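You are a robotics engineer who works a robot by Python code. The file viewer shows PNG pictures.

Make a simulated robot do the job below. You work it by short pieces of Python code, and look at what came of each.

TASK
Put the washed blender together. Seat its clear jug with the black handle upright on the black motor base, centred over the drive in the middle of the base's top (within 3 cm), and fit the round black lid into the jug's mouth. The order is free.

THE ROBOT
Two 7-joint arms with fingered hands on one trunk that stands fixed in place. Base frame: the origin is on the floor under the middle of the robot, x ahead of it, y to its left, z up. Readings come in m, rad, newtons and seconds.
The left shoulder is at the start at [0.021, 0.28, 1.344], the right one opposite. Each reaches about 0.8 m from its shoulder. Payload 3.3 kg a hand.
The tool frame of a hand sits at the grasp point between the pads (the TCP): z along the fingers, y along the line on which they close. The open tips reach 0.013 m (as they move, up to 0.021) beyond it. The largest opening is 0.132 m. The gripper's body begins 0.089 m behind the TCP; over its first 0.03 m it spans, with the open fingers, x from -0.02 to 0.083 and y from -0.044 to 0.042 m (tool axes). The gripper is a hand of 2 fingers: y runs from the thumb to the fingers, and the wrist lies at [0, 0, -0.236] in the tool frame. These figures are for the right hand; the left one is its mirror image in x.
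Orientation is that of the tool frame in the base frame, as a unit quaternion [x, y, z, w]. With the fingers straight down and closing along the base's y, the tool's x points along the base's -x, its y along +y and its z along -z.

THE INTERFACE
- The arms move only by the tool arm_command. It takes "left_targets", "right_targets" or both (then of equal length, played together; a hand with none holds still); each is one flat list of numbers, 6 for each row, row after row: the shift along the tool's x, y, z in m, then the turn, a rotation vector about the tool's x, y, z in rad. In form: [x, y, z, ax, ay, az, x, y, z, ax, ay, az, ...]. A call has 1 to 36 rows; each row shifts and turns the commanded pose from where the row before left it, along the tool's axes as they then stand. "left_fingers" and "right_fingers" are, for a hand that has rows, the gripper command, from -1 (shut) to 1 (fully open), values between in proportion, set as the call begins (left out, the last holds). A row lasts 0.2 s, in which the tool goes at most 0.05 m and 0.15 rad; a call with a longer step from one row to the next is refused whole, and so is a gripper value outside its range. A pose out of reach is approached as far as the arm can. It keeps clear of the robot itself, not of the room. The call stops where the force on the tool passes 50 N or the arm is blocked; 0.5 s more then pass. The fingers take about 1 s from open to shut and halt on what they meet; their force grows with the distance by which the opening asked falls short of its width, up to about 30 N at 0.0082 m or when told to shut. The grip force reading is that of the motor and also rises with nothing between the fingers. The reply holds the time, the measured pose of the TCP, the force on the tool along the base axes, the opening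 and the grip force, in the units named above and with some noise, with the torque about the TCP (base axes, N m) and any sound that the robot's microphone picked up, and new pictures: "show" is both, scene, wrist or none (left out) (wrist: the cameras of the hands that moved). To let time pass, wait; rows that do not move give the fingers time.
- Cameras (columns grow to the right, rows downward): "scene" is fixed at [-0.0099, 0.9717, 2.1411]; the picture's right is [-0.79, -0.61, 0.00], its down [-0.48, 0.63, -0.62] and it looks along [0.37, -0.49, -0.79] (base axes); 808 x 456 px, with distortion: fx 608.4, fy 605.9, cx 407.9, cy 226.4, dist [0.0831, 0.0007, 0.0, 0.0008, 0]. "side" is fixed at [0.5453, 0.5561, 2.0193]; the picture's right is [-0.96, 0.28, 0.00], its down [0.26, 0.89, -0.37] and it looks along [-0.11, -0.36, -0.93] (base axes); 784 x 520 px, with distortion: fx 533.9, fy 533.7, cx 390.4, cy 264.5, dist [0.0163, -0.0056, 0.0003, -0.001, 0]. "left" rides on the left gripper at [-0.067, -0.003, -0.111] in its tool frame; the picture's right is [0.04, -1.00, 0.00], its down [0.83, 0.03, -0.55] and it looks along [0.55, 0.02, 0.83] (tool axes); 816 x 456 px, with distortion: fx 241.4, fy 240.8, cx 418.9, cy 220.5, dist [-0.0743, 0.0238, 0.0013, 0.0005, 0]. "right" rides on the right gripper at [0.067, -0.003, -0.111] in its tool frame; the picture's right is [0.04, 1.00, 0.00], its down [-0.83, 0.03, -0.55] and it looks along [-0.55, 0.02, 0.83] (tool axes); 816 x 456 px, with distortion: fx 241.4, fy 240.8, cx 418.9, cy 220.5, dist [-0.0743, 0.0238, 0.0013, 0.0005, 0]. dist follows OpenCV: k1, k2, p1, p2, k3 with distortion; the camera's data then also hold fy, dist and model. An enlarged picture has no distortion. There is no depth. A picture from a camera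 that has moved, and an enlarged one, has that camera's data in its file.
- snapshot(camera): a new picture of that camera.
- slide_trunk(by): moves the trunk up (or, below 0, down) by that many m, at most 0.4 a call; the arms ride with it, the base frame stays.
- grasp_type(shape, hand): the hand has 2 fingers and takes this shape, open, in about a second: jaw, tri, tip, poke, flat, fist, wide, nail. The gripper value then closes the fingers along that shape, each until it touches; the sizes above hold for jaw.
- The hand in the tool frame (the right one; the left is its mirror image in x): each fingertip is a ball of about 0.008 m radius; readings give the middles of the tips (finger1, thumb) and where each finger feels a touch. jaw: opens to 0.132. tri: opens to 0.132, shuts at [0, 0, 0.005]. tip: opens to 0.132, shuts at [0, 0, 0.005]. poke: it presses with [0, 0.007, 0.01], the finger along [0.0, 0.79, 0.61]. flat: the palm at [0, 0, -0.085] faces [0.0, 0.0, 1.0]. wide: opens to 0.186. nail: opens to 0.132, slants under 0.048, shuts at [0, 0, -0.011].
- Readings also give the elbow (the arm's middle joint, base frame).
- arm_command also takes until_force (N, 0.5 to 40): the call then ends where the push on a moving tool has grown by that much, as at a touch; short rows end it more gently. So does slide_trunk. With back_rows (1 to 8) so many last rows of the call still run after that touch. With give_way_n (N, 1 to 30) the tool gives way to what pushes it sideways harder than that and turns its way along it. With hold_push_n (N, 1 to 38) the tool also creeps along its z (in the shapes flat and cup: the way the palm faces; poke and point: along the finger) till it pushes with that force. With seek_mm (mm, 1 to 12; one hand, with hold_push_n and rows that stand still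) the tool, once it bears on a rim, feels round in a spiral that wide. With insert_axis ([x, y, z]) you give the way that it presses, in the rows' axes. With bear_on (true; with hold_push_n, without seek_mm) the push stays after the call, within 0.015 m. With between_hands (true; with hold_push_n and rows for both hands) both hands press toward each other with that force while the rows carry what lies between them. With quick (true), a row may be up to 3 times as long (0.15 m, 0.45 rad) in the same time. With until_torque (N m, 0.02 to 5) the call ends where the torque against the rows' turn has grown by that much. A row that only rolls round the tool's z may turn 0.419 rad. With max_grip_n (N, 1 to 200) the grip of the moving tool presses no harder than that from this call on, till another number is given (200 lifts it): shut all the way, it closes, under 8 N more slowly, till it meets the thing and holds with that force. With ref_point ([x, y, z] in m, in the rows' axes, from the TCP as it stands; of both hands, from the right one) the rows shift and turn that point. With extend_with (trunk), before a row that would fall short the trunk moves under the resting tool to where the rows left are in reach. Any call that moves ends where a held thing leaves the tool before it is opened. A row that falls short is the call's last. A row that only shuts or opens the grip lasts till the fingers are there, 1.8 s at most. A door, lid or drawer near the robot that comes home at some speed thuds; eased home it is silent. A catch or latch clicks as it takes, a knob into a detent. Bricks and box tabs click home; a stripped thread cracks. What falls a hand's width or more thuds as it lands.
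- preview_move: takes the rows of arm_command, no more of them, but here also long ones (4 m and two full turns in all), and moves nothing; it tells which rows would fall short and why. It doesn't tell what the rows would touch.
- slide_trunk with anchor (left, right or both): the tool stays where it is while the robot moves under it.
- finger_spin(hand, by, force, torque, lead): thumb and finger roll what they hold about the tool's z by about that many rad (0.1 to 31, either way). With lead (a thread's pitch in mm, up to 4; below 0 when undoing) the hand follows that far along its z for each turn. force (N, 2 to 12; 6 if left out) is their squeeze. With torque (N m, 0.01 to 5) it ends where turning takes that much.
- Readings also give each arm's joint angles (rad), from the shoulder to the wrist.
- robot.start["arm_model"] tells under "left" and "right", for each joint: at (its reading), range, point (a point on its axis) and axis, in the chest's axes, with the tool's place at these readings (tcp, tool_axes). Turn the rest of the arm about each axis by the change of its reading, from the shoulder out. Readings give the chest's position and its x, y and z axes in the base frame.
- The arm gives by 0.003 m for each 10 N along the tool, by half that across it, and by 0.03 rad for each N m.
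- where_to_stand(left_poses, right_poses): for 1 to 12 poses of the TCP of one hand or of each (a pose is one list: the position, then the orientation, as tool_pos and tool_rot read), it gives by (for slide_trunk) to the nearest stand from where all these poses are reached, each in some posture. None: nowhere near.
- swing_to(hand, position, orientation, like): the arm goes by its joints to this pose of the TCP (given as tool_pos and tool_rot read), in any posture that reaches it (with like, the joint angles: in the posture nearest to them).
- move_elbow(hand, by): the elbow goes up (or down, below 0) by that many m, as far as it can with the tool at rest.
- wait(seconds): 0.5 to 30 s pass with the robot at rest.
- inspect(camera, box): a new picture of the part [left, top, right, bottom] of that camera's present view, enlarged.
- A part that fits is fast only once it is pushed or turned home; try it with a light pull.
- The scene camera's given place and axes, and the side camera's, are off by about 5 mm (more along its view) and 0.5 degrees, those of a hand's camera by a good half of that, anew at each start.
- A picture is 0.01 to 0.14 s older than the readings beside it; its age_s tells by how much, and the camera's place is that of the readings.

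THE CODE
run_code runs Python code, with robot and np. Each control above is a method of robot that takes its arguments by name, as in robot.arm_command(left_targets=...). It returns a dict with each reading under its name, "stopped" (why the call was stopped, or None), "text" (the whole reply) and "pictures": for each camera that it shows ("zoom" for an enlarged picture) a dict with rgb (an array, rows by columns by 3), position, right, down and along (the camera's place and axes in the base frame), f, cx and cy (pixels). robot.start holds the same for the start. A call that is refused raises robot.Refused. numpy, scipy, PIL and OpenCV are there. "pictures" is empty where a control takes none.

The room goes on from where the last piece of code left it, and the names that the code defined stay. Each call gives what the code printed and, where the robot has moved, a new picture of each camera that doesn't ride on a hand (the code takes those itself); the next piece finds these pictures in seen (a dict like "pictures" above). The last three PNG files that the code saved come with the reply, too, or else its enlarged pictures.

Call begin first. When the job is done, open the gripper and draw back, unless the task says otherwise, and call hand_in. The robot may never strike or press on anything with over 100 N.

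Request:
begin()

```text
The code runs in /workdir/runs/start0.
clock: 0.0
left_tool_pos: [0.3087, 0.4469, 1.3757]
left_tool_rot: [0.0, 1.0, 0.0, -0.001]
left_force: [-1.2, 0.1, -0.1]
left_ft_torque: [-0.01, 0.02, 0.01]
left_gripper_width: 0.1319
left_grip_force: 0.1
left_shape: jaw
left_fingertips: [[0.0006, 0.0744, 0.0046], [-0.0001, -0.0748, 0.0044]]
left_joint angles: [2.8, 0.021, 2.114, 1.4, 1.464, 1.286, -1.115]
left_elbow: [0.1329, 0.312, 1.6139]
right_tool_pos: [0.282, 0.0317, 1.3898]
right_tool_rot: [0.0, 1.0, 0.0, -0.001]
right_force: [0.3, 0.1, 0.1]
right_ft_torque: [-0.01, 0.01, 0.0]
right_gripper_width: 0.132
right_grip_force: 0.0
right_shape: jaw
right_fingertips: [[-0.0007, 0.0746, 0.0045], [-0.0002, -0.0741, 0.0054]]
right_joint angles: [2.869, -0.284, -2.367, 1.187, 0.349, 1.56, 2.735]
right_elbow: [0.1186, -0.1767, 1.6046]
trunk travel left (down, up): [-0.625, 0.136]
chest position: [0.0034, 0.0013, 1.3436]
chest axes: [[1.0, 0.0, -0.0057], [0.0, 1.0, -0.0018], [0.0057, 0.0018, 1.0]]
at 0 s; pictures: scene, side
```

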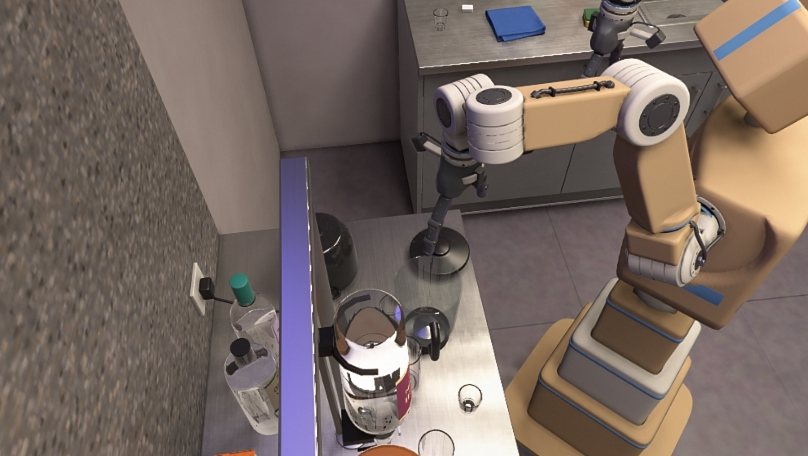

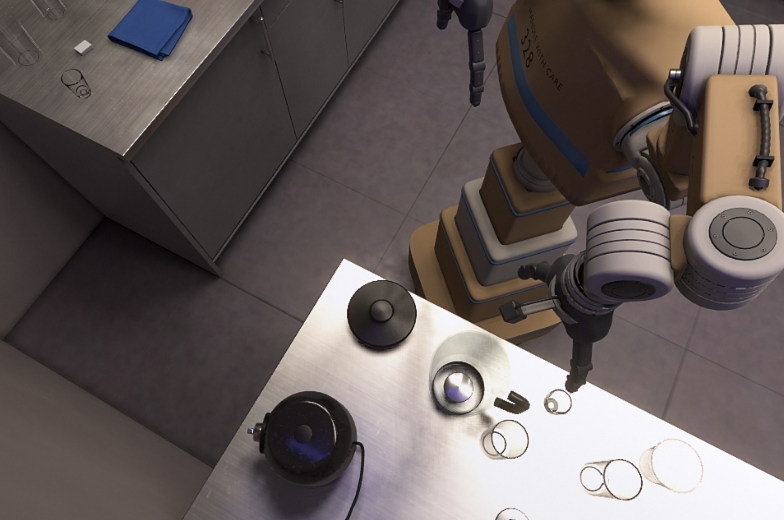

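```python
import numpy as np, cv2
from PIL import Image
print(robot.start.keys())
print(robot.start['arm_model'])
for k,v in robot.start['pictures'].items(): print(k,{a:b for a,b in v.items() if a!='rgb'})
def save(p,name,s=1):
    im=Image.fromarray(np.array(p['rgb'],dtype=np.uint8))
    if s!=1: im=im.resize((int(im.width*s),int(im.height*s)),Image.LANCZOS)
    im.save(name)
l=robot.snapshot(camera='left'); r=robot.snapshot(camera='right')
save(l['pictures']['left'],'l.png',1.5); save(r['pictures']['right'],'r.png',1.5)
z=robot.inspect(camera='side',box=[230,250,560,500]); save(z['pictures']['zoom'],'z.png')
print({a:b for a,b in z['pictures']['zoom'].items() if a!='rgb'})
print({a:b for a,b in l['pictures']['left'].items() if a!='rgb'})
```

```text
dict_keys(['stopped', 'text', 'clock', 'left_tool_pos', 'left_tool_rot', 'left_force', 'left_ft_torque', 'left_gripper_width', 'left_grip_force', 'left_shape', 'left_fingertips', 'left_joint angles', 'left_elbow', 'right_tool_pos', 'right_tool_rot', 'right_force', 'right_ft_torque', 'right_gripper_width', 'right_grip_force', 'right_shape', 'right_fingertips', 'right_joint angles', 'right_elbow', 'trunk travel left (down, up)', 'chest position', 'chest axes', 'pictures', 'arm_model'])
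{'left': {'at': [2.79986, 0.02182, 2.11307, 1.39906, 1.46346, 1.28561, -1.11492], 'range': [[-1.15192, 2.96706], [-0.40143, 2.56563], [-2.56563, 2.56563], [0.03491, 2.51327], [-1.46608, 1.46608], [-2.00713, 2.00713], [-3.00197, 3.00197]], 'point': [[0.0166, 0.2118, 0.0013], [0.0166, 0.2778, 0.0014], [0.0457, 0.2796, 0.0838], [0.1271, 0.3079, 0.2707], [0.239, 0.4722, 0.2932], [0.3002, 0.4423, 0.2736], [0.3006, 0.4425, 0.2186]], 'axis': [[0.0, -1.0, -0.0018], [-0.943, -0.0006, 0.3327], [-0.3326, -0.0201, -0.9428], [-0.8115, 0.5155, 0.2753], [-0.2456, 0.1266, -0.9611], [0.4404, 0.8978, 0.0057], [-0.0072, -0.0028, 1.0]], 'slides': [False, False, False, False, False, False, False], 'tcp': [0.3019, 0.443, 0.0373], 'tool_axes': [[-1.0, 0.0001, -0.0072], [0.0001, 1.0, 0.0028], [0.0072, 0.0028, -1.0]]}, 'right': {'at': [2.86967, -0.28519, -2.36702, 1.18682, 0.34872, 1.55945, 2.73458], 'range': [[-1.15192, 2.96706], [-0.40143, 2.56563], [-2.56563, 2.56563], [0.03491, 2.51327], [-1.46608, 1.46608], [-2.00713, 2.00713], [-3.00197, 3.00197]], 'point': [[0.0166, -0.2165, 0.0006], [0.0166, -0.2826, 0.0004], [0.0389, -0.2582, 0.0813], [0.109, -0.1821, 0.2592], [0.2448, -0.0378, 0.2867], [0.2728, 0.0272, 0.2862], [0.2731, 0.0273, 0.2312]], 'axis': [[0.0, -1.0, -0.0018], [0.9639, 0.0005, -0.2661], [0.2554, 0.2797, 0.9255], [-0.7277, 0.6858, -0.0065], [-0.0017, 0.0076, 1.0], [-0.9183, 0.396, -0.0046], [0.0062, 0.0027, -1.0]], 'slides': [False, False, False, False, False, False, False], 'tcp': [0.2743, 0.0278, 0.0499], 'tool_axes': [[-1.0, 0.0001, -0.0062], [0.0001, 1.0, 0.0027], [0.0062, 0.0027, -1.0]]}}
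scene {'position': array([-0.0099,  0.9717,  2.1411]), 'right': array([-0.7937, -0.6083,  0.    ]), 'down': array([-0.4795,  0.6257, -0.6153]), 'along': array([ 0.3743, -0.4884, -0.7883]), 'f': 608.4, 'cx': 407.9, 'cy': 226.4, 'fy': 605.9, 'dist': array([0.0831, 0.0007, 0.    , 0.0008, 0.    ]), 'model': 'radial', 'age_s': 0.098}
right {'position': array([0.214 , 0.0301, 1.5009]), 'right': array([-4.120e-02,  9.992e-01, -4.000e-04]), 'down': array([0.8341, 0.0347, 0.5506]), 'along': array([ 0.55  ,  0.0224, -0.8348]), 'f': 241.4, 'cx': 418.9, 'cy': 220.5, 'fy': 240.8, 'dist': array([-0.0743,  0.0238,  0.0013,  0.0005,  0.    ]), 'model': 'radial', 'age_s': 0.028}
left {'position': array([0.3761, 0.4459, 1.4866]), 'right': array([-4.060e-02, -9.992e-01, -5.000e-04]), 'down': array([-0.8315,  0.0335,  0.5545]), 'along': array([-0.554 ,  0.0229, -0.8321]), 'f': 241.4, 'cx': 418.9, 'cy': 220.5, 'fy': 240.8, 'dist': array([-0.0743,  0.0238,  0.0013,  0.0005,  0.    ]), 'model': 'radial', 'age_s': 0.038}
side {'position': array([0.5453, 0.5561, 2.0193]), 'right': array([-0.9588,  0.284 ,  0.    ]), 'down': array([ 0.2633,  0.8889, -0.3749]), 'along': array([-0.1065, -0.3595, -0.9271]), 'f': 533.9, 'cx': 390.4, 'cy': 264.5, 'fy': 533.7, 'dist': array([ 0.0163, -0.0056,  0.0003, -0.001 ,  0.    ]), 'model': 'radial', 'age_s': 0.091}
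{'position': array([0.5453, 0.5561, 2.0193]), 'right': array([-0.9588,  0.284 ,  0.    ]), 'down': array([ 0.2633,  0.8889, -0.3749]), 'along': array([-0.1065, -0.3595, -0.9271]), 'f': 1114.6, 'cx': 382.0, 'cy': 30.3, 'age_s': 0.091}
{'position': array([0.3761, 0.4459, 1.4866]), 'right': array([-4.060e-02, -9.992e-01, -5.000e-04]), 'down': array([-0.8315,  0.0335,  0.5545]), 'along': array([-0.554 ,  0.0229, -0.8321]), 'f': 241.4, 'cx': 418.9, 'cy': 220.5, 'fy': 240.8, 'dist': array([-0.0743,  0.0238,  0.0013,  0.0005,  0.    ]), 'model': 'radial', 'age_s': 0.038}
at 0 s; pictures: l.png, r.png, z.png
```

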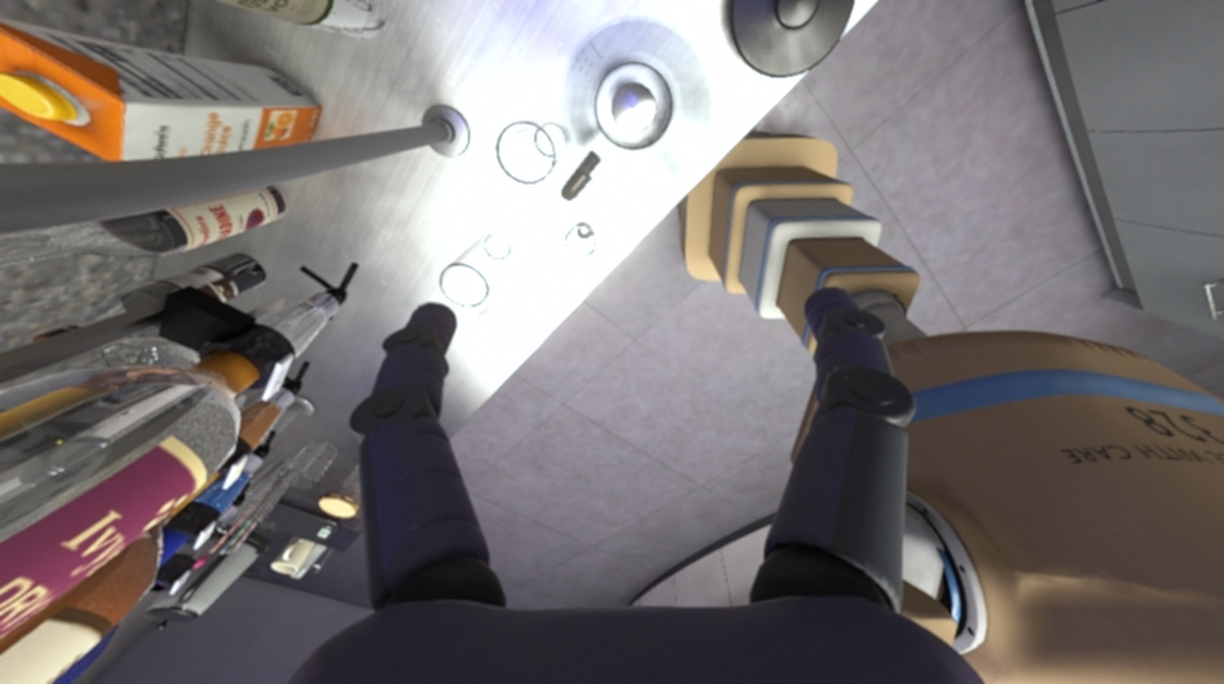

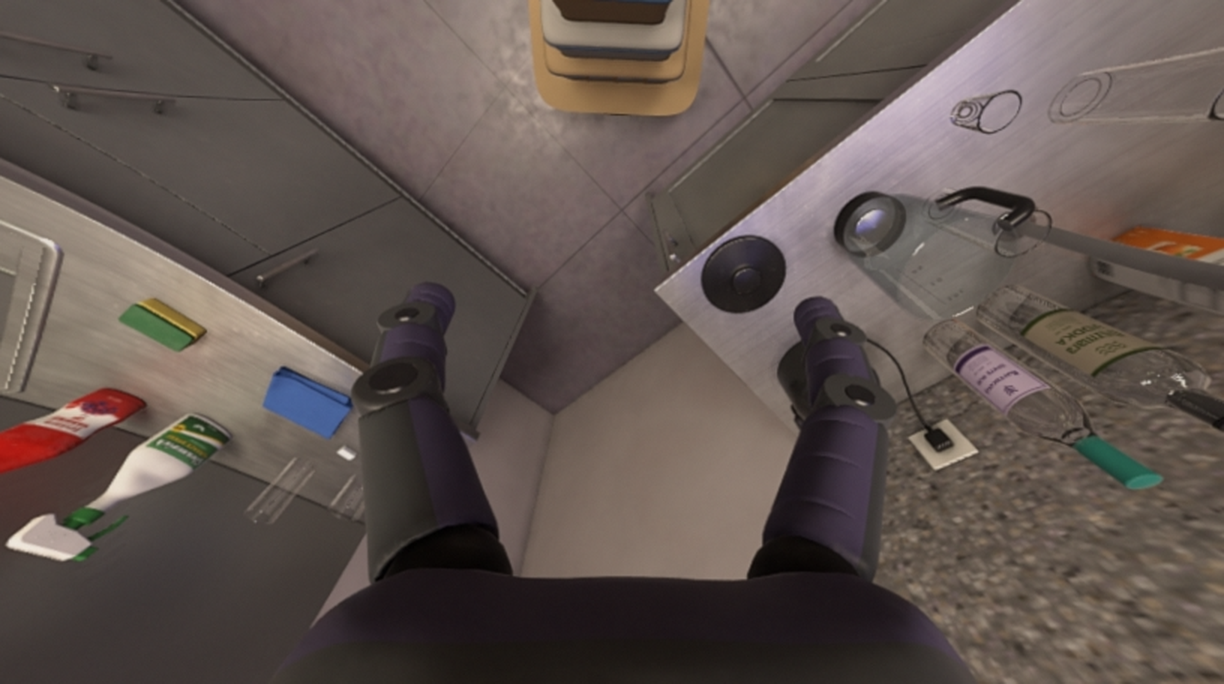

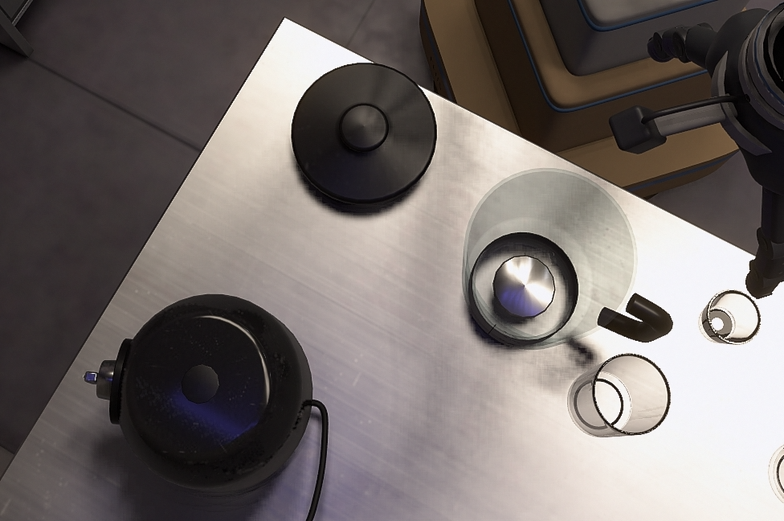

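```python
from scipy.spatial.transform import Rotation as R
P={}
P['L0']=l['pictures']['left'];P['R0']=r['pictures']['right'];P['side_z']=z['pictures']['zoom']
P['scene0']=robot.start['pictures']['scene'];P['side0']=robot.start['pictures']['side']
def Kd(p):
    K=np.array([[p['f'],0,p['cx']],[0,p.get('fy',p['f']),p['cy']],[0,0,1.]])
    d=np.array(p.get('dist',np.zeros(5)),float)
    return K,d
def ray(p,u,v):
    K,d=Kd(p)
    n=cv2.undistortPointsIter(np.array([[[u,v]]],float),K,d,None,None,(cv2.TERM_CRITERIA_COUNT|cv2.TERM_CRITERIA_EPS,100,1e-9))[0,0]
    w=n[0]*np.array(p['right'])+n[1]*np.array(p['down'])+np.array(p['along'])
    return np.array(p['position']),w/np.linalg.norm(w)
def onz(p,u,v,z):
    o,w=ray(p,u,v); return o+w*(z-o[2])/w[2]
def proj(p,X):
    K,d=Kd(p); X=np.atleast_2d(X)-np.array(p['position'])
    c=np.stack([X@np.array(p['right']),X@np.array(p['down']),X@np.array(p['along'])],1)
    return cv2.projectPoints(c,np.zeros(3),np.zeros(3),K,d)[0][:,0]
def tri(obs):
    A=np.zeros((3,3));b=np.zeros(3);rs=[]
    for p,u,v in obs:
        o,w=ray(p,u,v);M=np.eye(3)-np.outer(w,w);A+=M;b+=M@o;rs.append((o,M))
    X=np.linalg.solve(A,b)
    return X.round(4),[round(float(np.linalg.norm(M@(X-o))),4) for o,M in rs]
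z=robot.inspect(camera='scene',box=[290,190,530,400]); P['scene_z']=z['pictures']['zoom'];save(P['scene_z'],'a.png')
z=robot.inspect(camera='right',box=[420,80,740,300]); P['R0z']=z['pictures']['zoom'];save(P['R0z'],'b.png')
z=robot.inspect(camera='left',box=[290,0,610,200]); P['L0z']=z['pictures']['zoom'];save(P['L0z'],'c.png')
for k in P: print(k,P[k]['rgb'].shape)
print('corner',tri([(P['side_z'],284,18),(P['scene0'],460,209),(P['R0'],655/1.5,290/1.5)]))
print('knob',tri([(P['side_z'],365,126),(P['R0'],744/1.5,280/1.5),(P['L0'],797/1.5,8/1.5)]))
print('jug bottom',tri([(P['side_z'],524,286),(P['R0'],871/1.5,224/1.5),(P['L0'],634/1.5,103/1.5)]))
```

```text
L0 (456, 816, 3)
R0 (456, 816, 3)
side_z (521, 784, 3)
scene0 (456, 808, 3)
side0 (520, 784, 3)
scene_z (455, 808, 3)
R0z (453, 816, 3)
L0z (453, 816, 3)
corner (array([0.508 , 0.0859, 0.9156]), [0.0074, 0.0089, 0.0044])
knob (array([0.4666, 0.2382, 0.9412]), [0.0051, 0.0035, 0.0073])
jug bottom (array([0.3664, 0.433 , 0.9292]), [0.0057, 0.0016, 0.0067])
at 0 s; pictures: a.png, b.png, c.png
```

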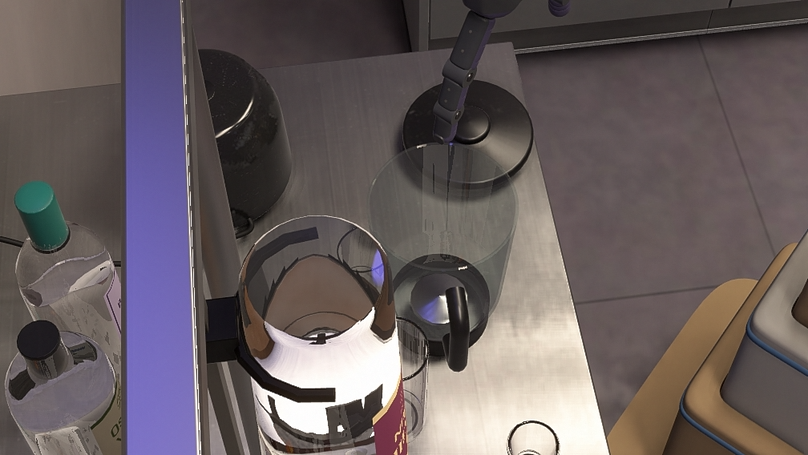

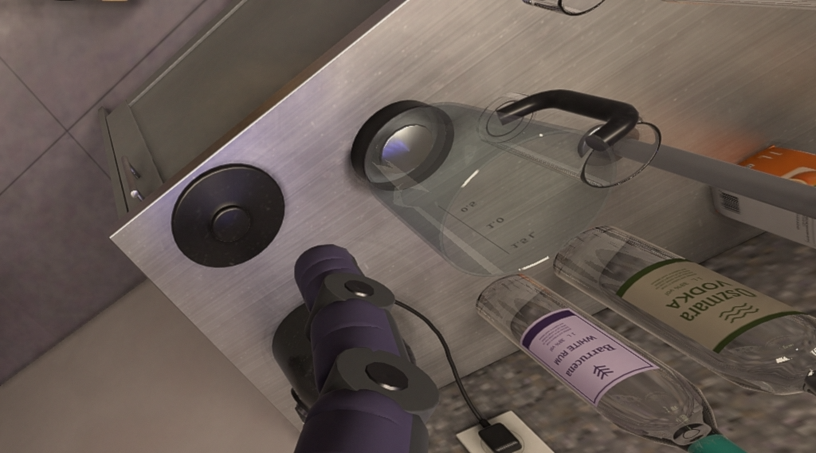

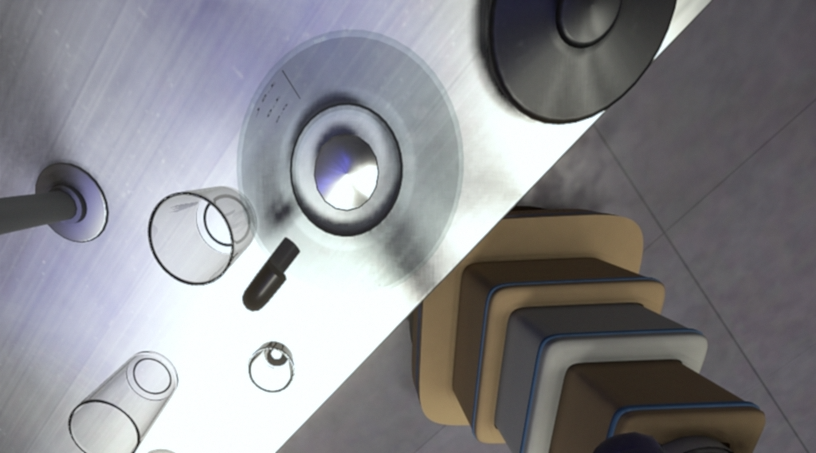

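```python
S=P['side_z'];Z=0.905
for n,(u,v) in dict(corner=(284,18),edge=(750,255),edge2=(2,473),base=(215,400),lid=(363,140),jugb=(524,289),glass=(596,406),shot=(718,323)).items(): print(n,onz(S,u,v,Z).round(3))
print('post',onz(P['L0'],447/1.5,131/1.5,Z))
print('post2',tri([(P['L0'],447/1.5,131/1.5),(P['R0z'],601,143)]))
print('jug rim c',tri([(S,550,258),(P['scene_z'],444,206),(P['L0z'],351,161),(P['R0z'],525,202)]))
print('handle top',tri([(S,637,305),(P['scene_z'],456,291),(P['R0z'],598,141)]))
print('handle low',tri([(S,605,320),(P['L0z'],290,244),(P['R0z'],505,118)]))
for zz in [1.0,1.03,1.05,1.08]:
    print(zz,onz(S,200,383,zz).round(3), onz(P['scene_z'],222,52,zz).round(3),onz(P['scene_z'],250,95,zz).round(3))
for zz in [1.4,1.5,1.6,1.7]:
    print(zz,[onz(P['scene0'],u,v,zz).round(3) for u,v in [(281,158),(307,157),(317,455),(370,318)]])
z=robot.inspect(camera='side',box=[235,370,385,500]); P['side_base']=z['pictures']['zoom'];save(P['side_base'],'a.png')
z=robot.inspect(camera='side',box=[410,320,560,450]); P['side_jug']=z['pictures']['zoom'];save(P['side_jug'],'b.png')
z=robot.inspect(camera='scene',box=[270,130,490,456]); P['scene_rack']=z['pictures']['zoom'];save(P['scene_rack'],'c.png')
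```

```text
corner [0.515 0.08  0.905]
edge [0.134 0.46  0.905]
edge2 [0.882 0.449 0.905]
base [0.677 0.442 0.905]
lid [0.471 0.236 0.905]
jugb [0.361 0.428 0.905]
glass [0.332 0.55  0.905]
shot [0.191 0.512 0.905]
post [0.34877164 0.71075824 0.905     ]
post2 (array([0.3551, 0.7119, 0.8943]), [0.0076, 0.0076])
jug rim c (array([0.3649, 0.4329, 1.1099]), [0.0018, 0.0108, 0.0106, 0.0026])
handle top (array([0.3072, 0.484 , 1.0909]), [0.0034, 0.0058, 0.0048])
handle low (array([0.3152, 0.4871, 0.9886]), [0.0032, 0.0049, 0.003])
1.0 [0.675 0.435 1.   ] [0.712 0.354 1.   ] [0.648 0.381 1.   ]
1.03 [0.671 0.438 1.03 ] [0.693 0.371 1.03 ] [0.63  0.396 1.03 ]
1.05 [0.669 0.441 1.05 ] [0.681 0.381 1.05 ] [0.619 0.407 1.05 ]
1.08 [0.665 0.444 1.08 ] [0.662 0.398 1.08 ] [0.602 0.422 1.08 ]
1.4 [array([0.601, 0.526, 1.4  ]), array([0.568, 0.498, 1.4  ]), array([0.218, 0.851, 1.4  ]), array([0.286, 0.672, 1.4  ])]
1.5 [array([0.519, 0.586, 1.5  ]), array([0.49 , 0.562, 1.5  ]), array([0.187, 0.867, 1.5  ]), array([0.246, 0.713, 1.5  ])]
1.6 [array([0.436, 0.646, 1.6  ]), array([0.412, 0.626, 1.6  ]), array([0.156, 0.884, 1.6  ]), array([0.206, 0.753, 1.6  ])]
1.7 [array([0.354, 0.706, 1.7  ]), array([0.334, 0.69 , 1.7  ]), array([0.126, 0.9  , 1.7  ]), array([0.166, 0.793, 1.7  ])]
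at 0 s; pictures: a.png, b.png, c.png
```

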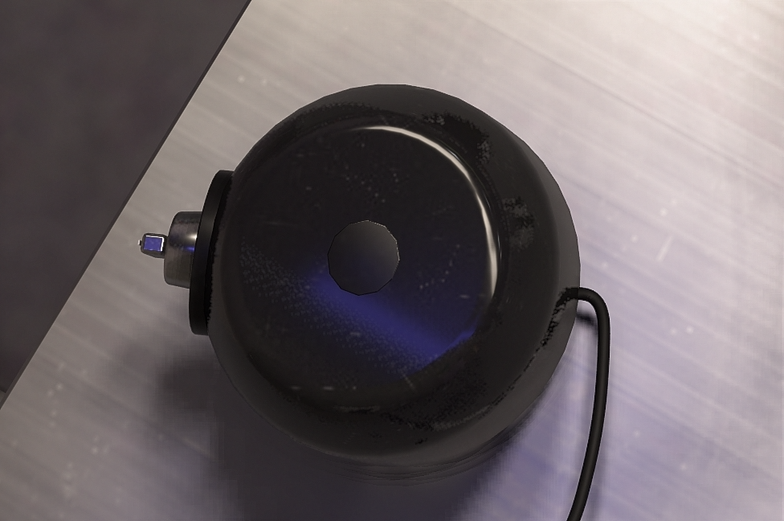

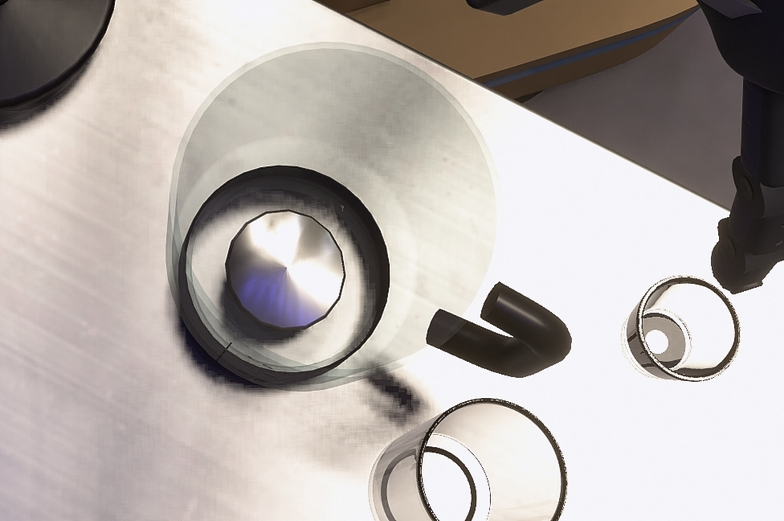

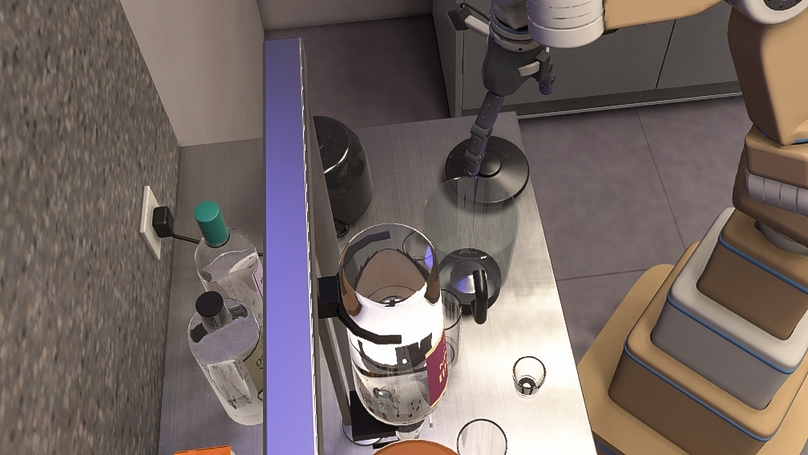

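```python
st={'r':robot.start}
def upd(r):
    if 'left_tool_pos' in r: st['r']=r
    return r
def pose(h):
    r=st['r']; return np.array(r[h+'_tool_pos'],float),R.from_quat(r[h+'_tool_rot'])
def ori(yaw,pitch,h='left',roll=0):
    # yaw: heading deg; pitch: 0 = fingers down, 90 = horizontal forward. camera on top/front for left
    b=R.from_quat([0,1,0,0])
    return R.from_euler('z',yaw,degrees=True)*R.from_euler('y',-pitch,degrees=True)*b*R.from_euler('z',roll,degrees=True)
def rows_to(h,p1,R1,step=0.03,astep=0.1,start=None):
    p0,R0=pose(h) if start is None else start
    p1=np.array(p1,float); rv=(R0.inv()*R1).as_rotvec()
    n=max(1,int(np.ceil(max(np.linalg.norm(p1-p0)/step,np.linalg.norm(rv)/astep))))
    rows=[]
    for i in range(n):
        Ri=R0*R.from_rotvec(rv*i/n)
        rows.append(list(Ri.inv().apply((p1-p0)/n))+list(rv/n))
    return rows
def flat(rows): return [float(x) for r in rows for x in r]
def rep(h='left'):
    r=st['r'];p,Q=pose(h)
    print(h,'t',r['clock'],'pos',p.round(4),'z',Q.apply([0,0,1]).round(3),'y',Q.apply([0,1,0]).round(3),'F',r[h+'_force'],'T',r[h+'_ft_torque'],'w',r[h+'_gripper_width'],'g',r[h+'_grip_force'],'elb',r[h+'_elbow'],'q',r[h+'_joint angles'],'stop',r['stopped'])
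def go(h,p1,R1=None,step=0.03,astep=0.1,**kw):
    if R1 is None: R1=pose(h)[1]
    rows=rows_to(h,p1,R1,step,astep)
    for i in range(0,len(rows),36):
        r=upd(robot.arm_command(**{h+'_targets':flat(rows[i:i+36])},**kw))
        if r['stopped']: break
    rep(h); return r
def prev(h,p1,R1,start=None):
    r=robot.preview_move(**{h+'_targets':flat(rows_to(h,p1,R1,0.05,0.15))}); print(r['text']); return r
def snap(c,name=None):
    r=robot.snapshot(camera=c); p=r['pictures'][c]
    if name: P[name]=p
    return p
def zoom(c,box,name=None):
    p=robot.inspect(camera=c,box=[int(b) for b in box])['pictures']['zoom']
    if name: P[name]=p
    return p
def PL(p,Q): return list(map(float,p))+list(map(float,Q.as_quat()))
for nm,ps in dict(lid=[PL([0.468,0.237,0.93],ori(0,0))],lidjug=[PL([0.468,0.237,0.93],ori(0,0)),PL([0.364,0.431,1.2],ori(0,0))],
   basetop=[PL([0.67,0.44,1.25],ori(0,0))],baseside=[PL([0.67,0.44,1.2],ori(15,90))],
   jug60=[PL([0.364,0.431,1.06],ori(60,90))],jug75=[PL([0.364,0.431,1.06],ori(75,90))],jug0=[PL([0.364,0.431,1.06],ori(0,90))],jughandle=[PL([0.285,0.505,1.05],ori(-43,90))]).items():
    print(nm,robot.where_to_stand(left_poses=ps)['text'])
print(robot.where_to_stand(right_poses=[PL([0.364,0.431,1.06],ori(70,90))])['text'])
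print(robot.where_to_stand(right_poses=[PL([0.67,0.44,1.2],ori(48,90))])['text'])
prev('left',[0.45,0.40,1.33],ori(0,35))
```

```text
lid by: 0.0
lidjug by: 0.0
basetop by: None
baseside by: -0.1
jug60 by: 0.0
jug75 by: None
jug0 by: 0.0
jughandle by: -0.1
by: None
by: None
every row is in reach
left fingertips at the last pose, as now bent (base frame): [[0.452, 0.473, 1.327], [0.452, 0.324, 1.327]]
at 0 s; pictures: scene, side
```

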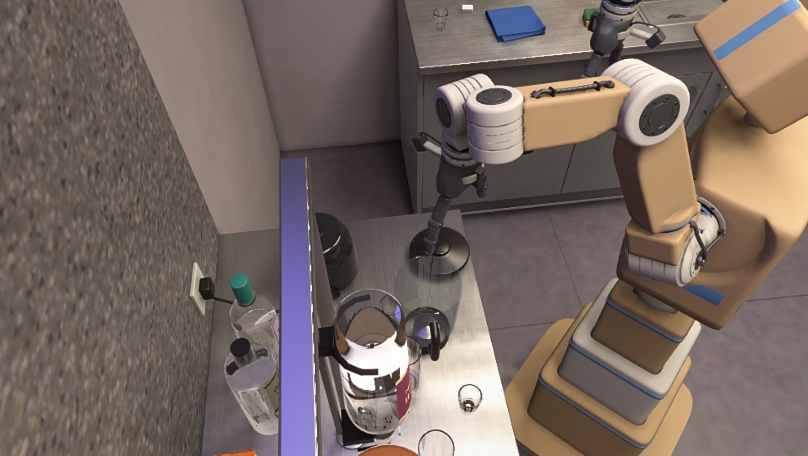

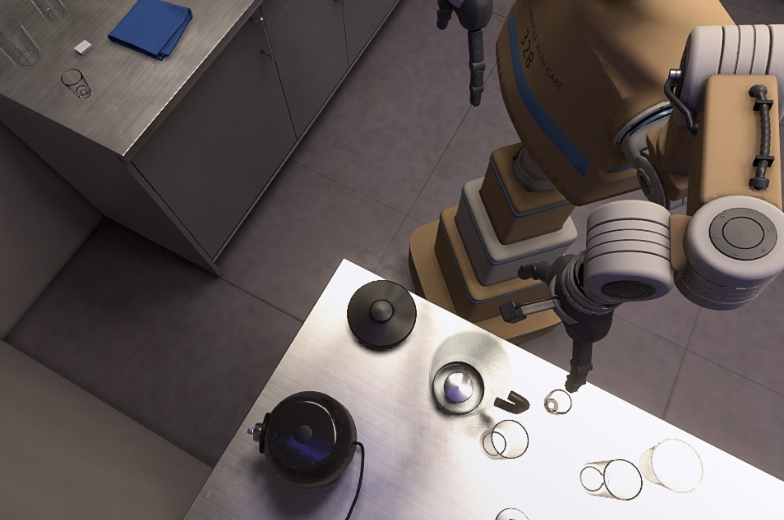

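```python
AM=robot.start['arm_model']
def fk(q,h='left',dz=0,chest=None):
    m=AM[h]; pts=[np.array(p,float) for p in m['point']]+[np.array(m['tcp'],float)]
    ax=[np.array(a,float)/np.linalg.norm(a) for a in m['axis']]; Rt=np.array(m['tool_axes'],float)
    for i in range(7):
        Q=R.from_rotvec(ax[i]*(q[i]-m['at'][i])).as_matrix()
        for j in range(i+1,8): pts[j]=pts[i]+Q@(pts[j]-pts[i])
        for j in range(i+1,7): ax[j]=Q@ax[j]
        Rt=(Q@Rt.T).T
    r=st['r'];C=np.array(r['chest axes']).T;c=np.array(r['chest position'])+[0,0,dz]
    return np.array([c+C@p for p in pts]),C@Rt.T
print(fk(st['r']['left_joint angles']))
go('left',[0.45,0.40,1.33],ori(0,35))
save(snap('left','L1'),'a.png',1.5)
```

```text
(array([[0.02000741, 0.21310234, 1.34442414],
       [0.02000798, 0.27910252, 1.34440534],
       [0.04956668, 0.28097918, 1.42664184],
       [0.1320351 , 0.30943531, 1.61305317],
       [0.24421657, 0.47368258, 1.63453323],
       [0.3052548 , 0.44365257, 1.61462739],
       [0.30530057, 0.44373878, 1.55962467],
       [0.30543267, 0.44386372, 1.37831618]]), array([[-1.00004063e+00,  1.60439583e-03,  7.58245197e-04],
       [ 1.57454175e-03,  1.00000401e+00,  7.31200003e-04],
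       [-7.57363927e-04,  7.31680903e-04, -1.00004715e+00]]))
left t 2.6 pos [0.4494 0.3985 1.3307] z [ 0.574  0.    -0.819] y [0. 1. 0.] F [-0.3, -0.3, -0.2] T [0.0, 0.0, -0.03] w 0.1319 g 0.1 elb [0.1627, 0.2183, 1.5892] q [2.655, -0.3, 2.023, 1.873, 1.15, 0.337, -1.543] stop None
at 3 s; pictures: scene, side, a.png
```

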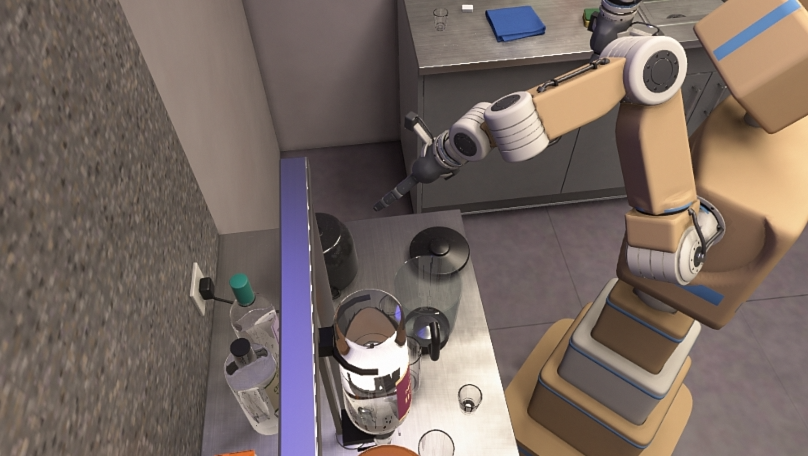

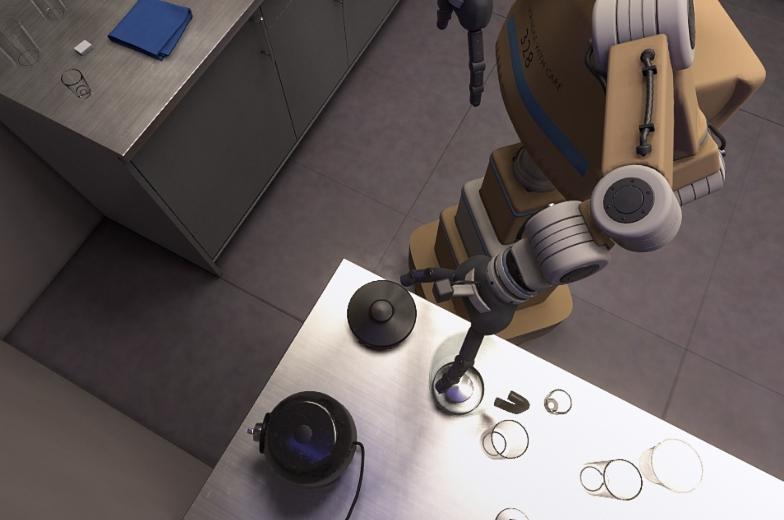

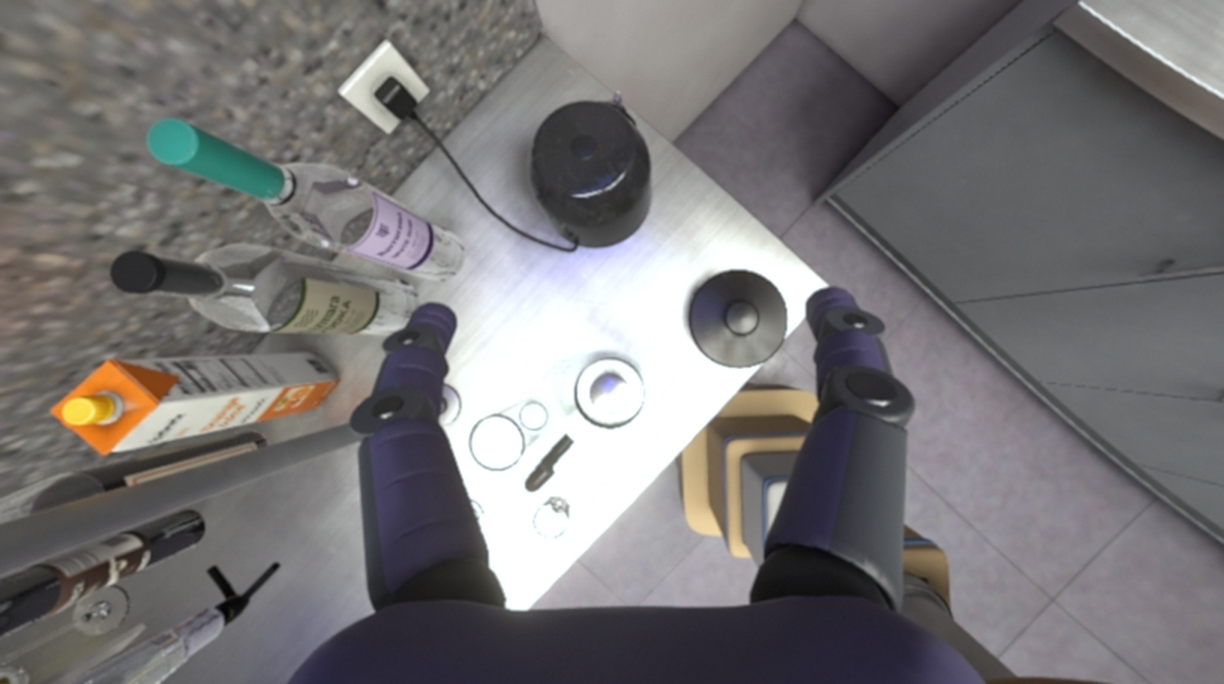

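```python
save(zoom('left',[315,45,475,175],'L1base'),'a.png')
save(zoom('left',[420,165,565,260],'L1lid'),'b.png')
save(zoom('scene',[380,215,500,375],'sc_jug'),'c.png')
```

```text
at 3 s; pictures: a.png, b.png, c.png
```

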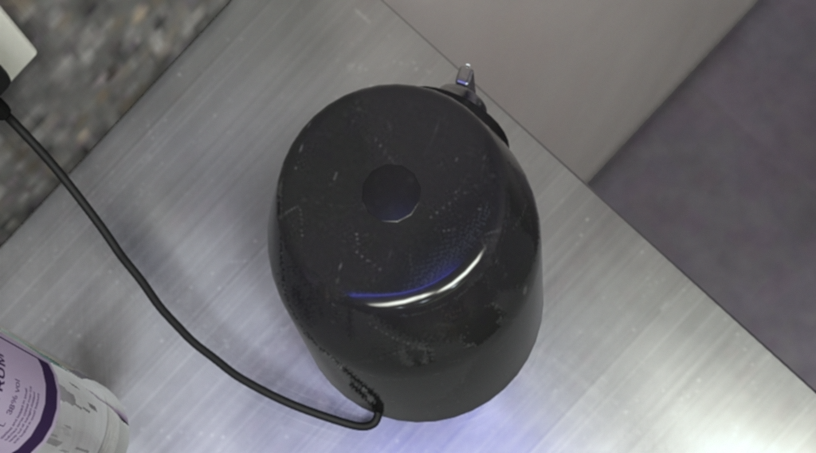

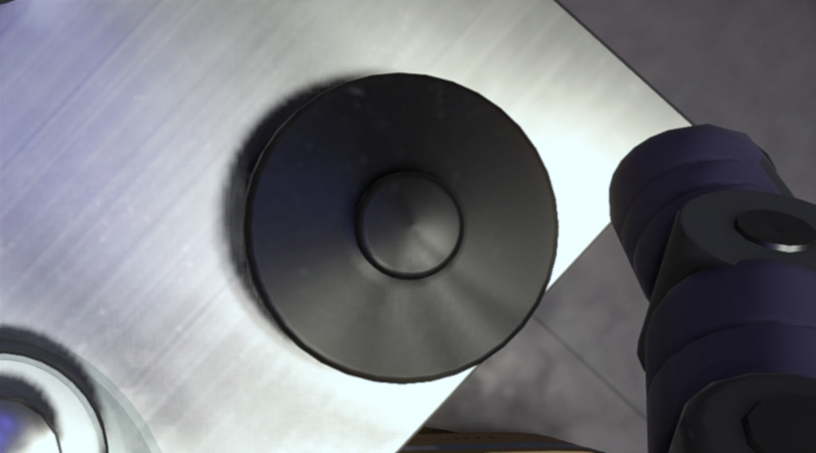

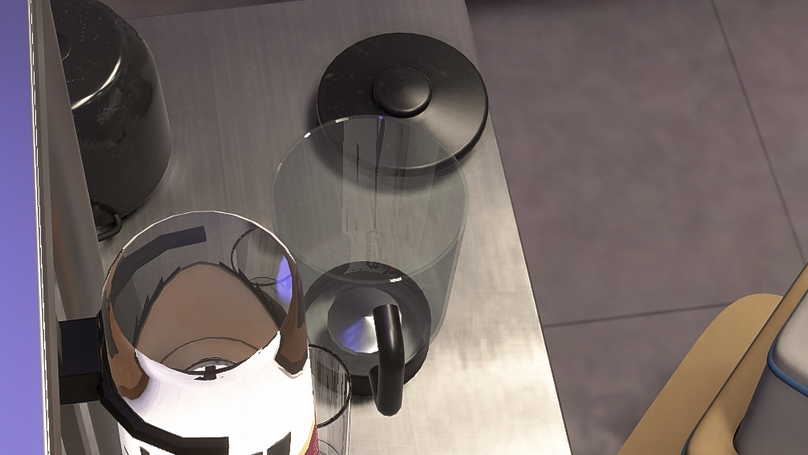

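```python
print('drive',tri([(P['L1base'],391,192),(P['side_base'],363,257)]))
print('knob',tri([(P['L1lid'],411,224),(P['side_z'],365,126),(P['R0z'],232,225),(P['sc_jug'],403,88)]))
print(onz(P['side0'],122,153,0.905))
r=prev('right',[0.36,0.08,1.0],ori(60,45))
if 'every row' in r['text']:
    go('right',[0.36,0.08,1.0],ori(60,45))
    p=snap('right','R1'); Image.fromarray(p['rgb']).rotate(180).resize((1224,684),Image.LANCZOS).save('a.png')
```

```text
drive (array([0.6659, 0.4455, 1.0609]), [0.0036, 0.0036])
knob (array([0.4651, 0.2393, 0.9513]), [0.0068, 0.0045, 0.0032, 0.0083])
[ 0.96259361 -0.34448282  0.905     ]
every row is in reach
right fingertips at the last pose, as now bent (base frame): [[0.298, 0.12, 0.998], [0.426, 0.046, 0.998]]
right t 6.4 pos [0.3606 0.0804 1.0016] z [ 0.355  0.615 -0.704] y [-0.866  0.499 -0.001] F [-0.2, 0.1, -0.3] T [0.04, 0.01, -0.03] w 0.132 g 0.0 elb [0.3131, -0.2687, 1.3442] q [1.635, 0.026, -2.225, 1.888, -0.237, -0.611, 0.48] stop None
at 6 s; pictures: scene, side, a.png
```

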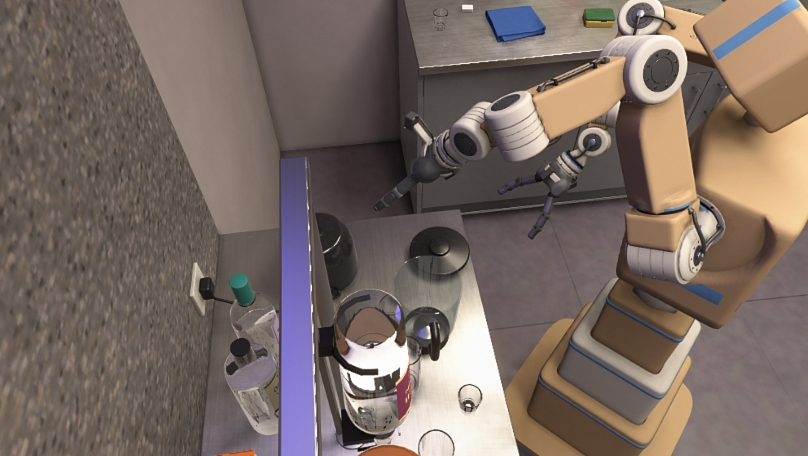

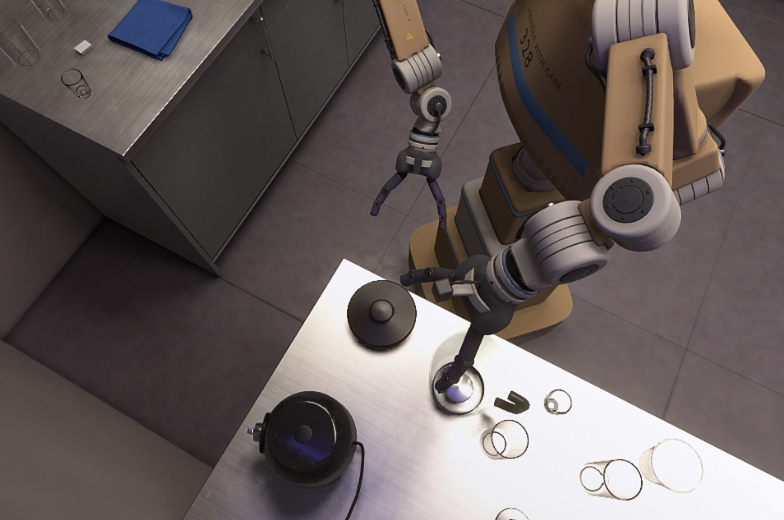

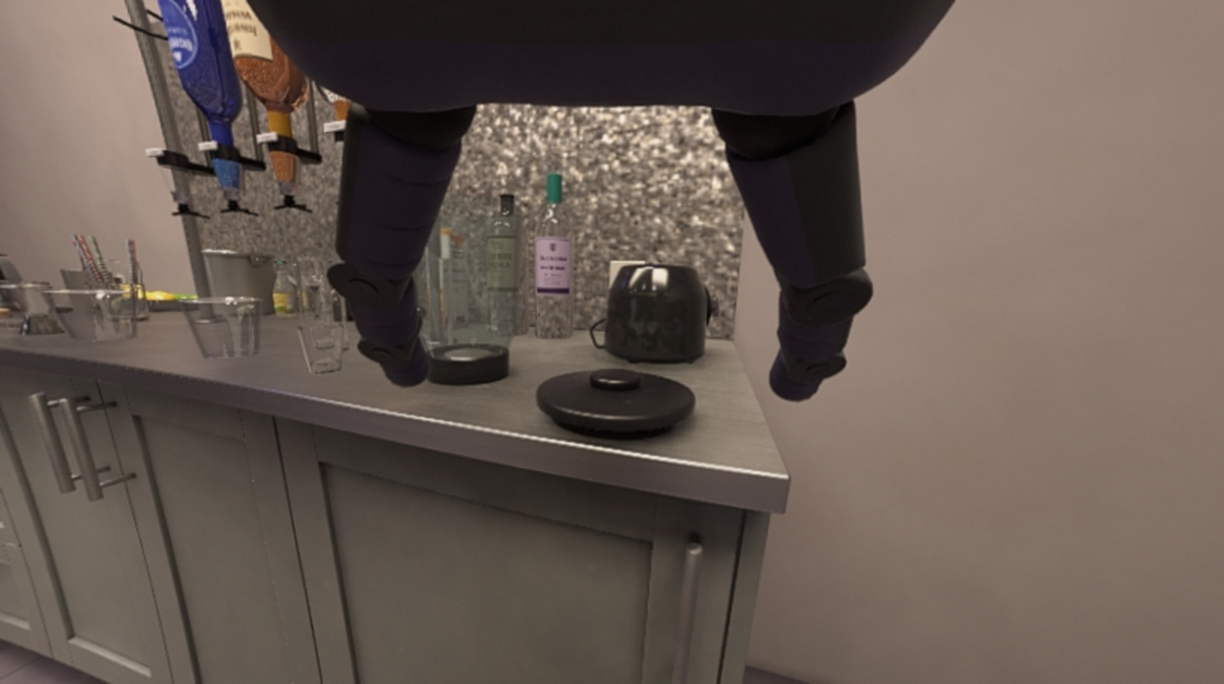

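```python
def flip(p):
    q=dict(p);H,W=p['rgb'].shape[:2]
    q['rgb']=np.ascontiguousarray(p['rgb'][::-1,::-1]);q['right']=-np.array(p['right']);q['down']=-np.array(p['down']);q['cx']=W-1-p['cx'];q['cy']=H-1-p['cy']
    if 'dist' in p:
        d=np.array(p['dist']).copy();d[2]*=-1;d[3]*=-1;q['dist']=d
    return q
def rz(box,name):  # box in flipped 816x456 picture
    l_,t,r_,b=box
    P[name]=flip(zoom('right',[816-r_,456-b,816-l_,456-t]));return P[name]
def bright(p,g=0.6):
    q=dict(p);q['rgb']=(255*(p['rgb']/255.)**g).astype(np.uint8);return q
save(bright(rz([345,230,475,303],'R1lid')),'a.png')
save(bright(rz([370,165,505,250],'R1base')),'b.png')
go('right',[0.31,0.14,1.0],ori(70,52))
save(bright(rz([280,100,560,290],'R2jug'),0.8),'c.png')
```

```text
right t 7.5 pos [0.3084 0.1394 1.0011] z [ 0.271  0.737 -0.62 ] y [-0.939  0.343 -0.002] F [0.4, -0.3, 0.2] T [-0.02, -0.01, -0.03] w 0.132 g 0.1 elb [0.308, -0.2425, 1.3069] q [1.511, -0.047, -2.201, 1.855, -0.075, -0.639, 0.222] stop None
at 7 s; pictures: scene, side, a.png, b.png, c.png
```

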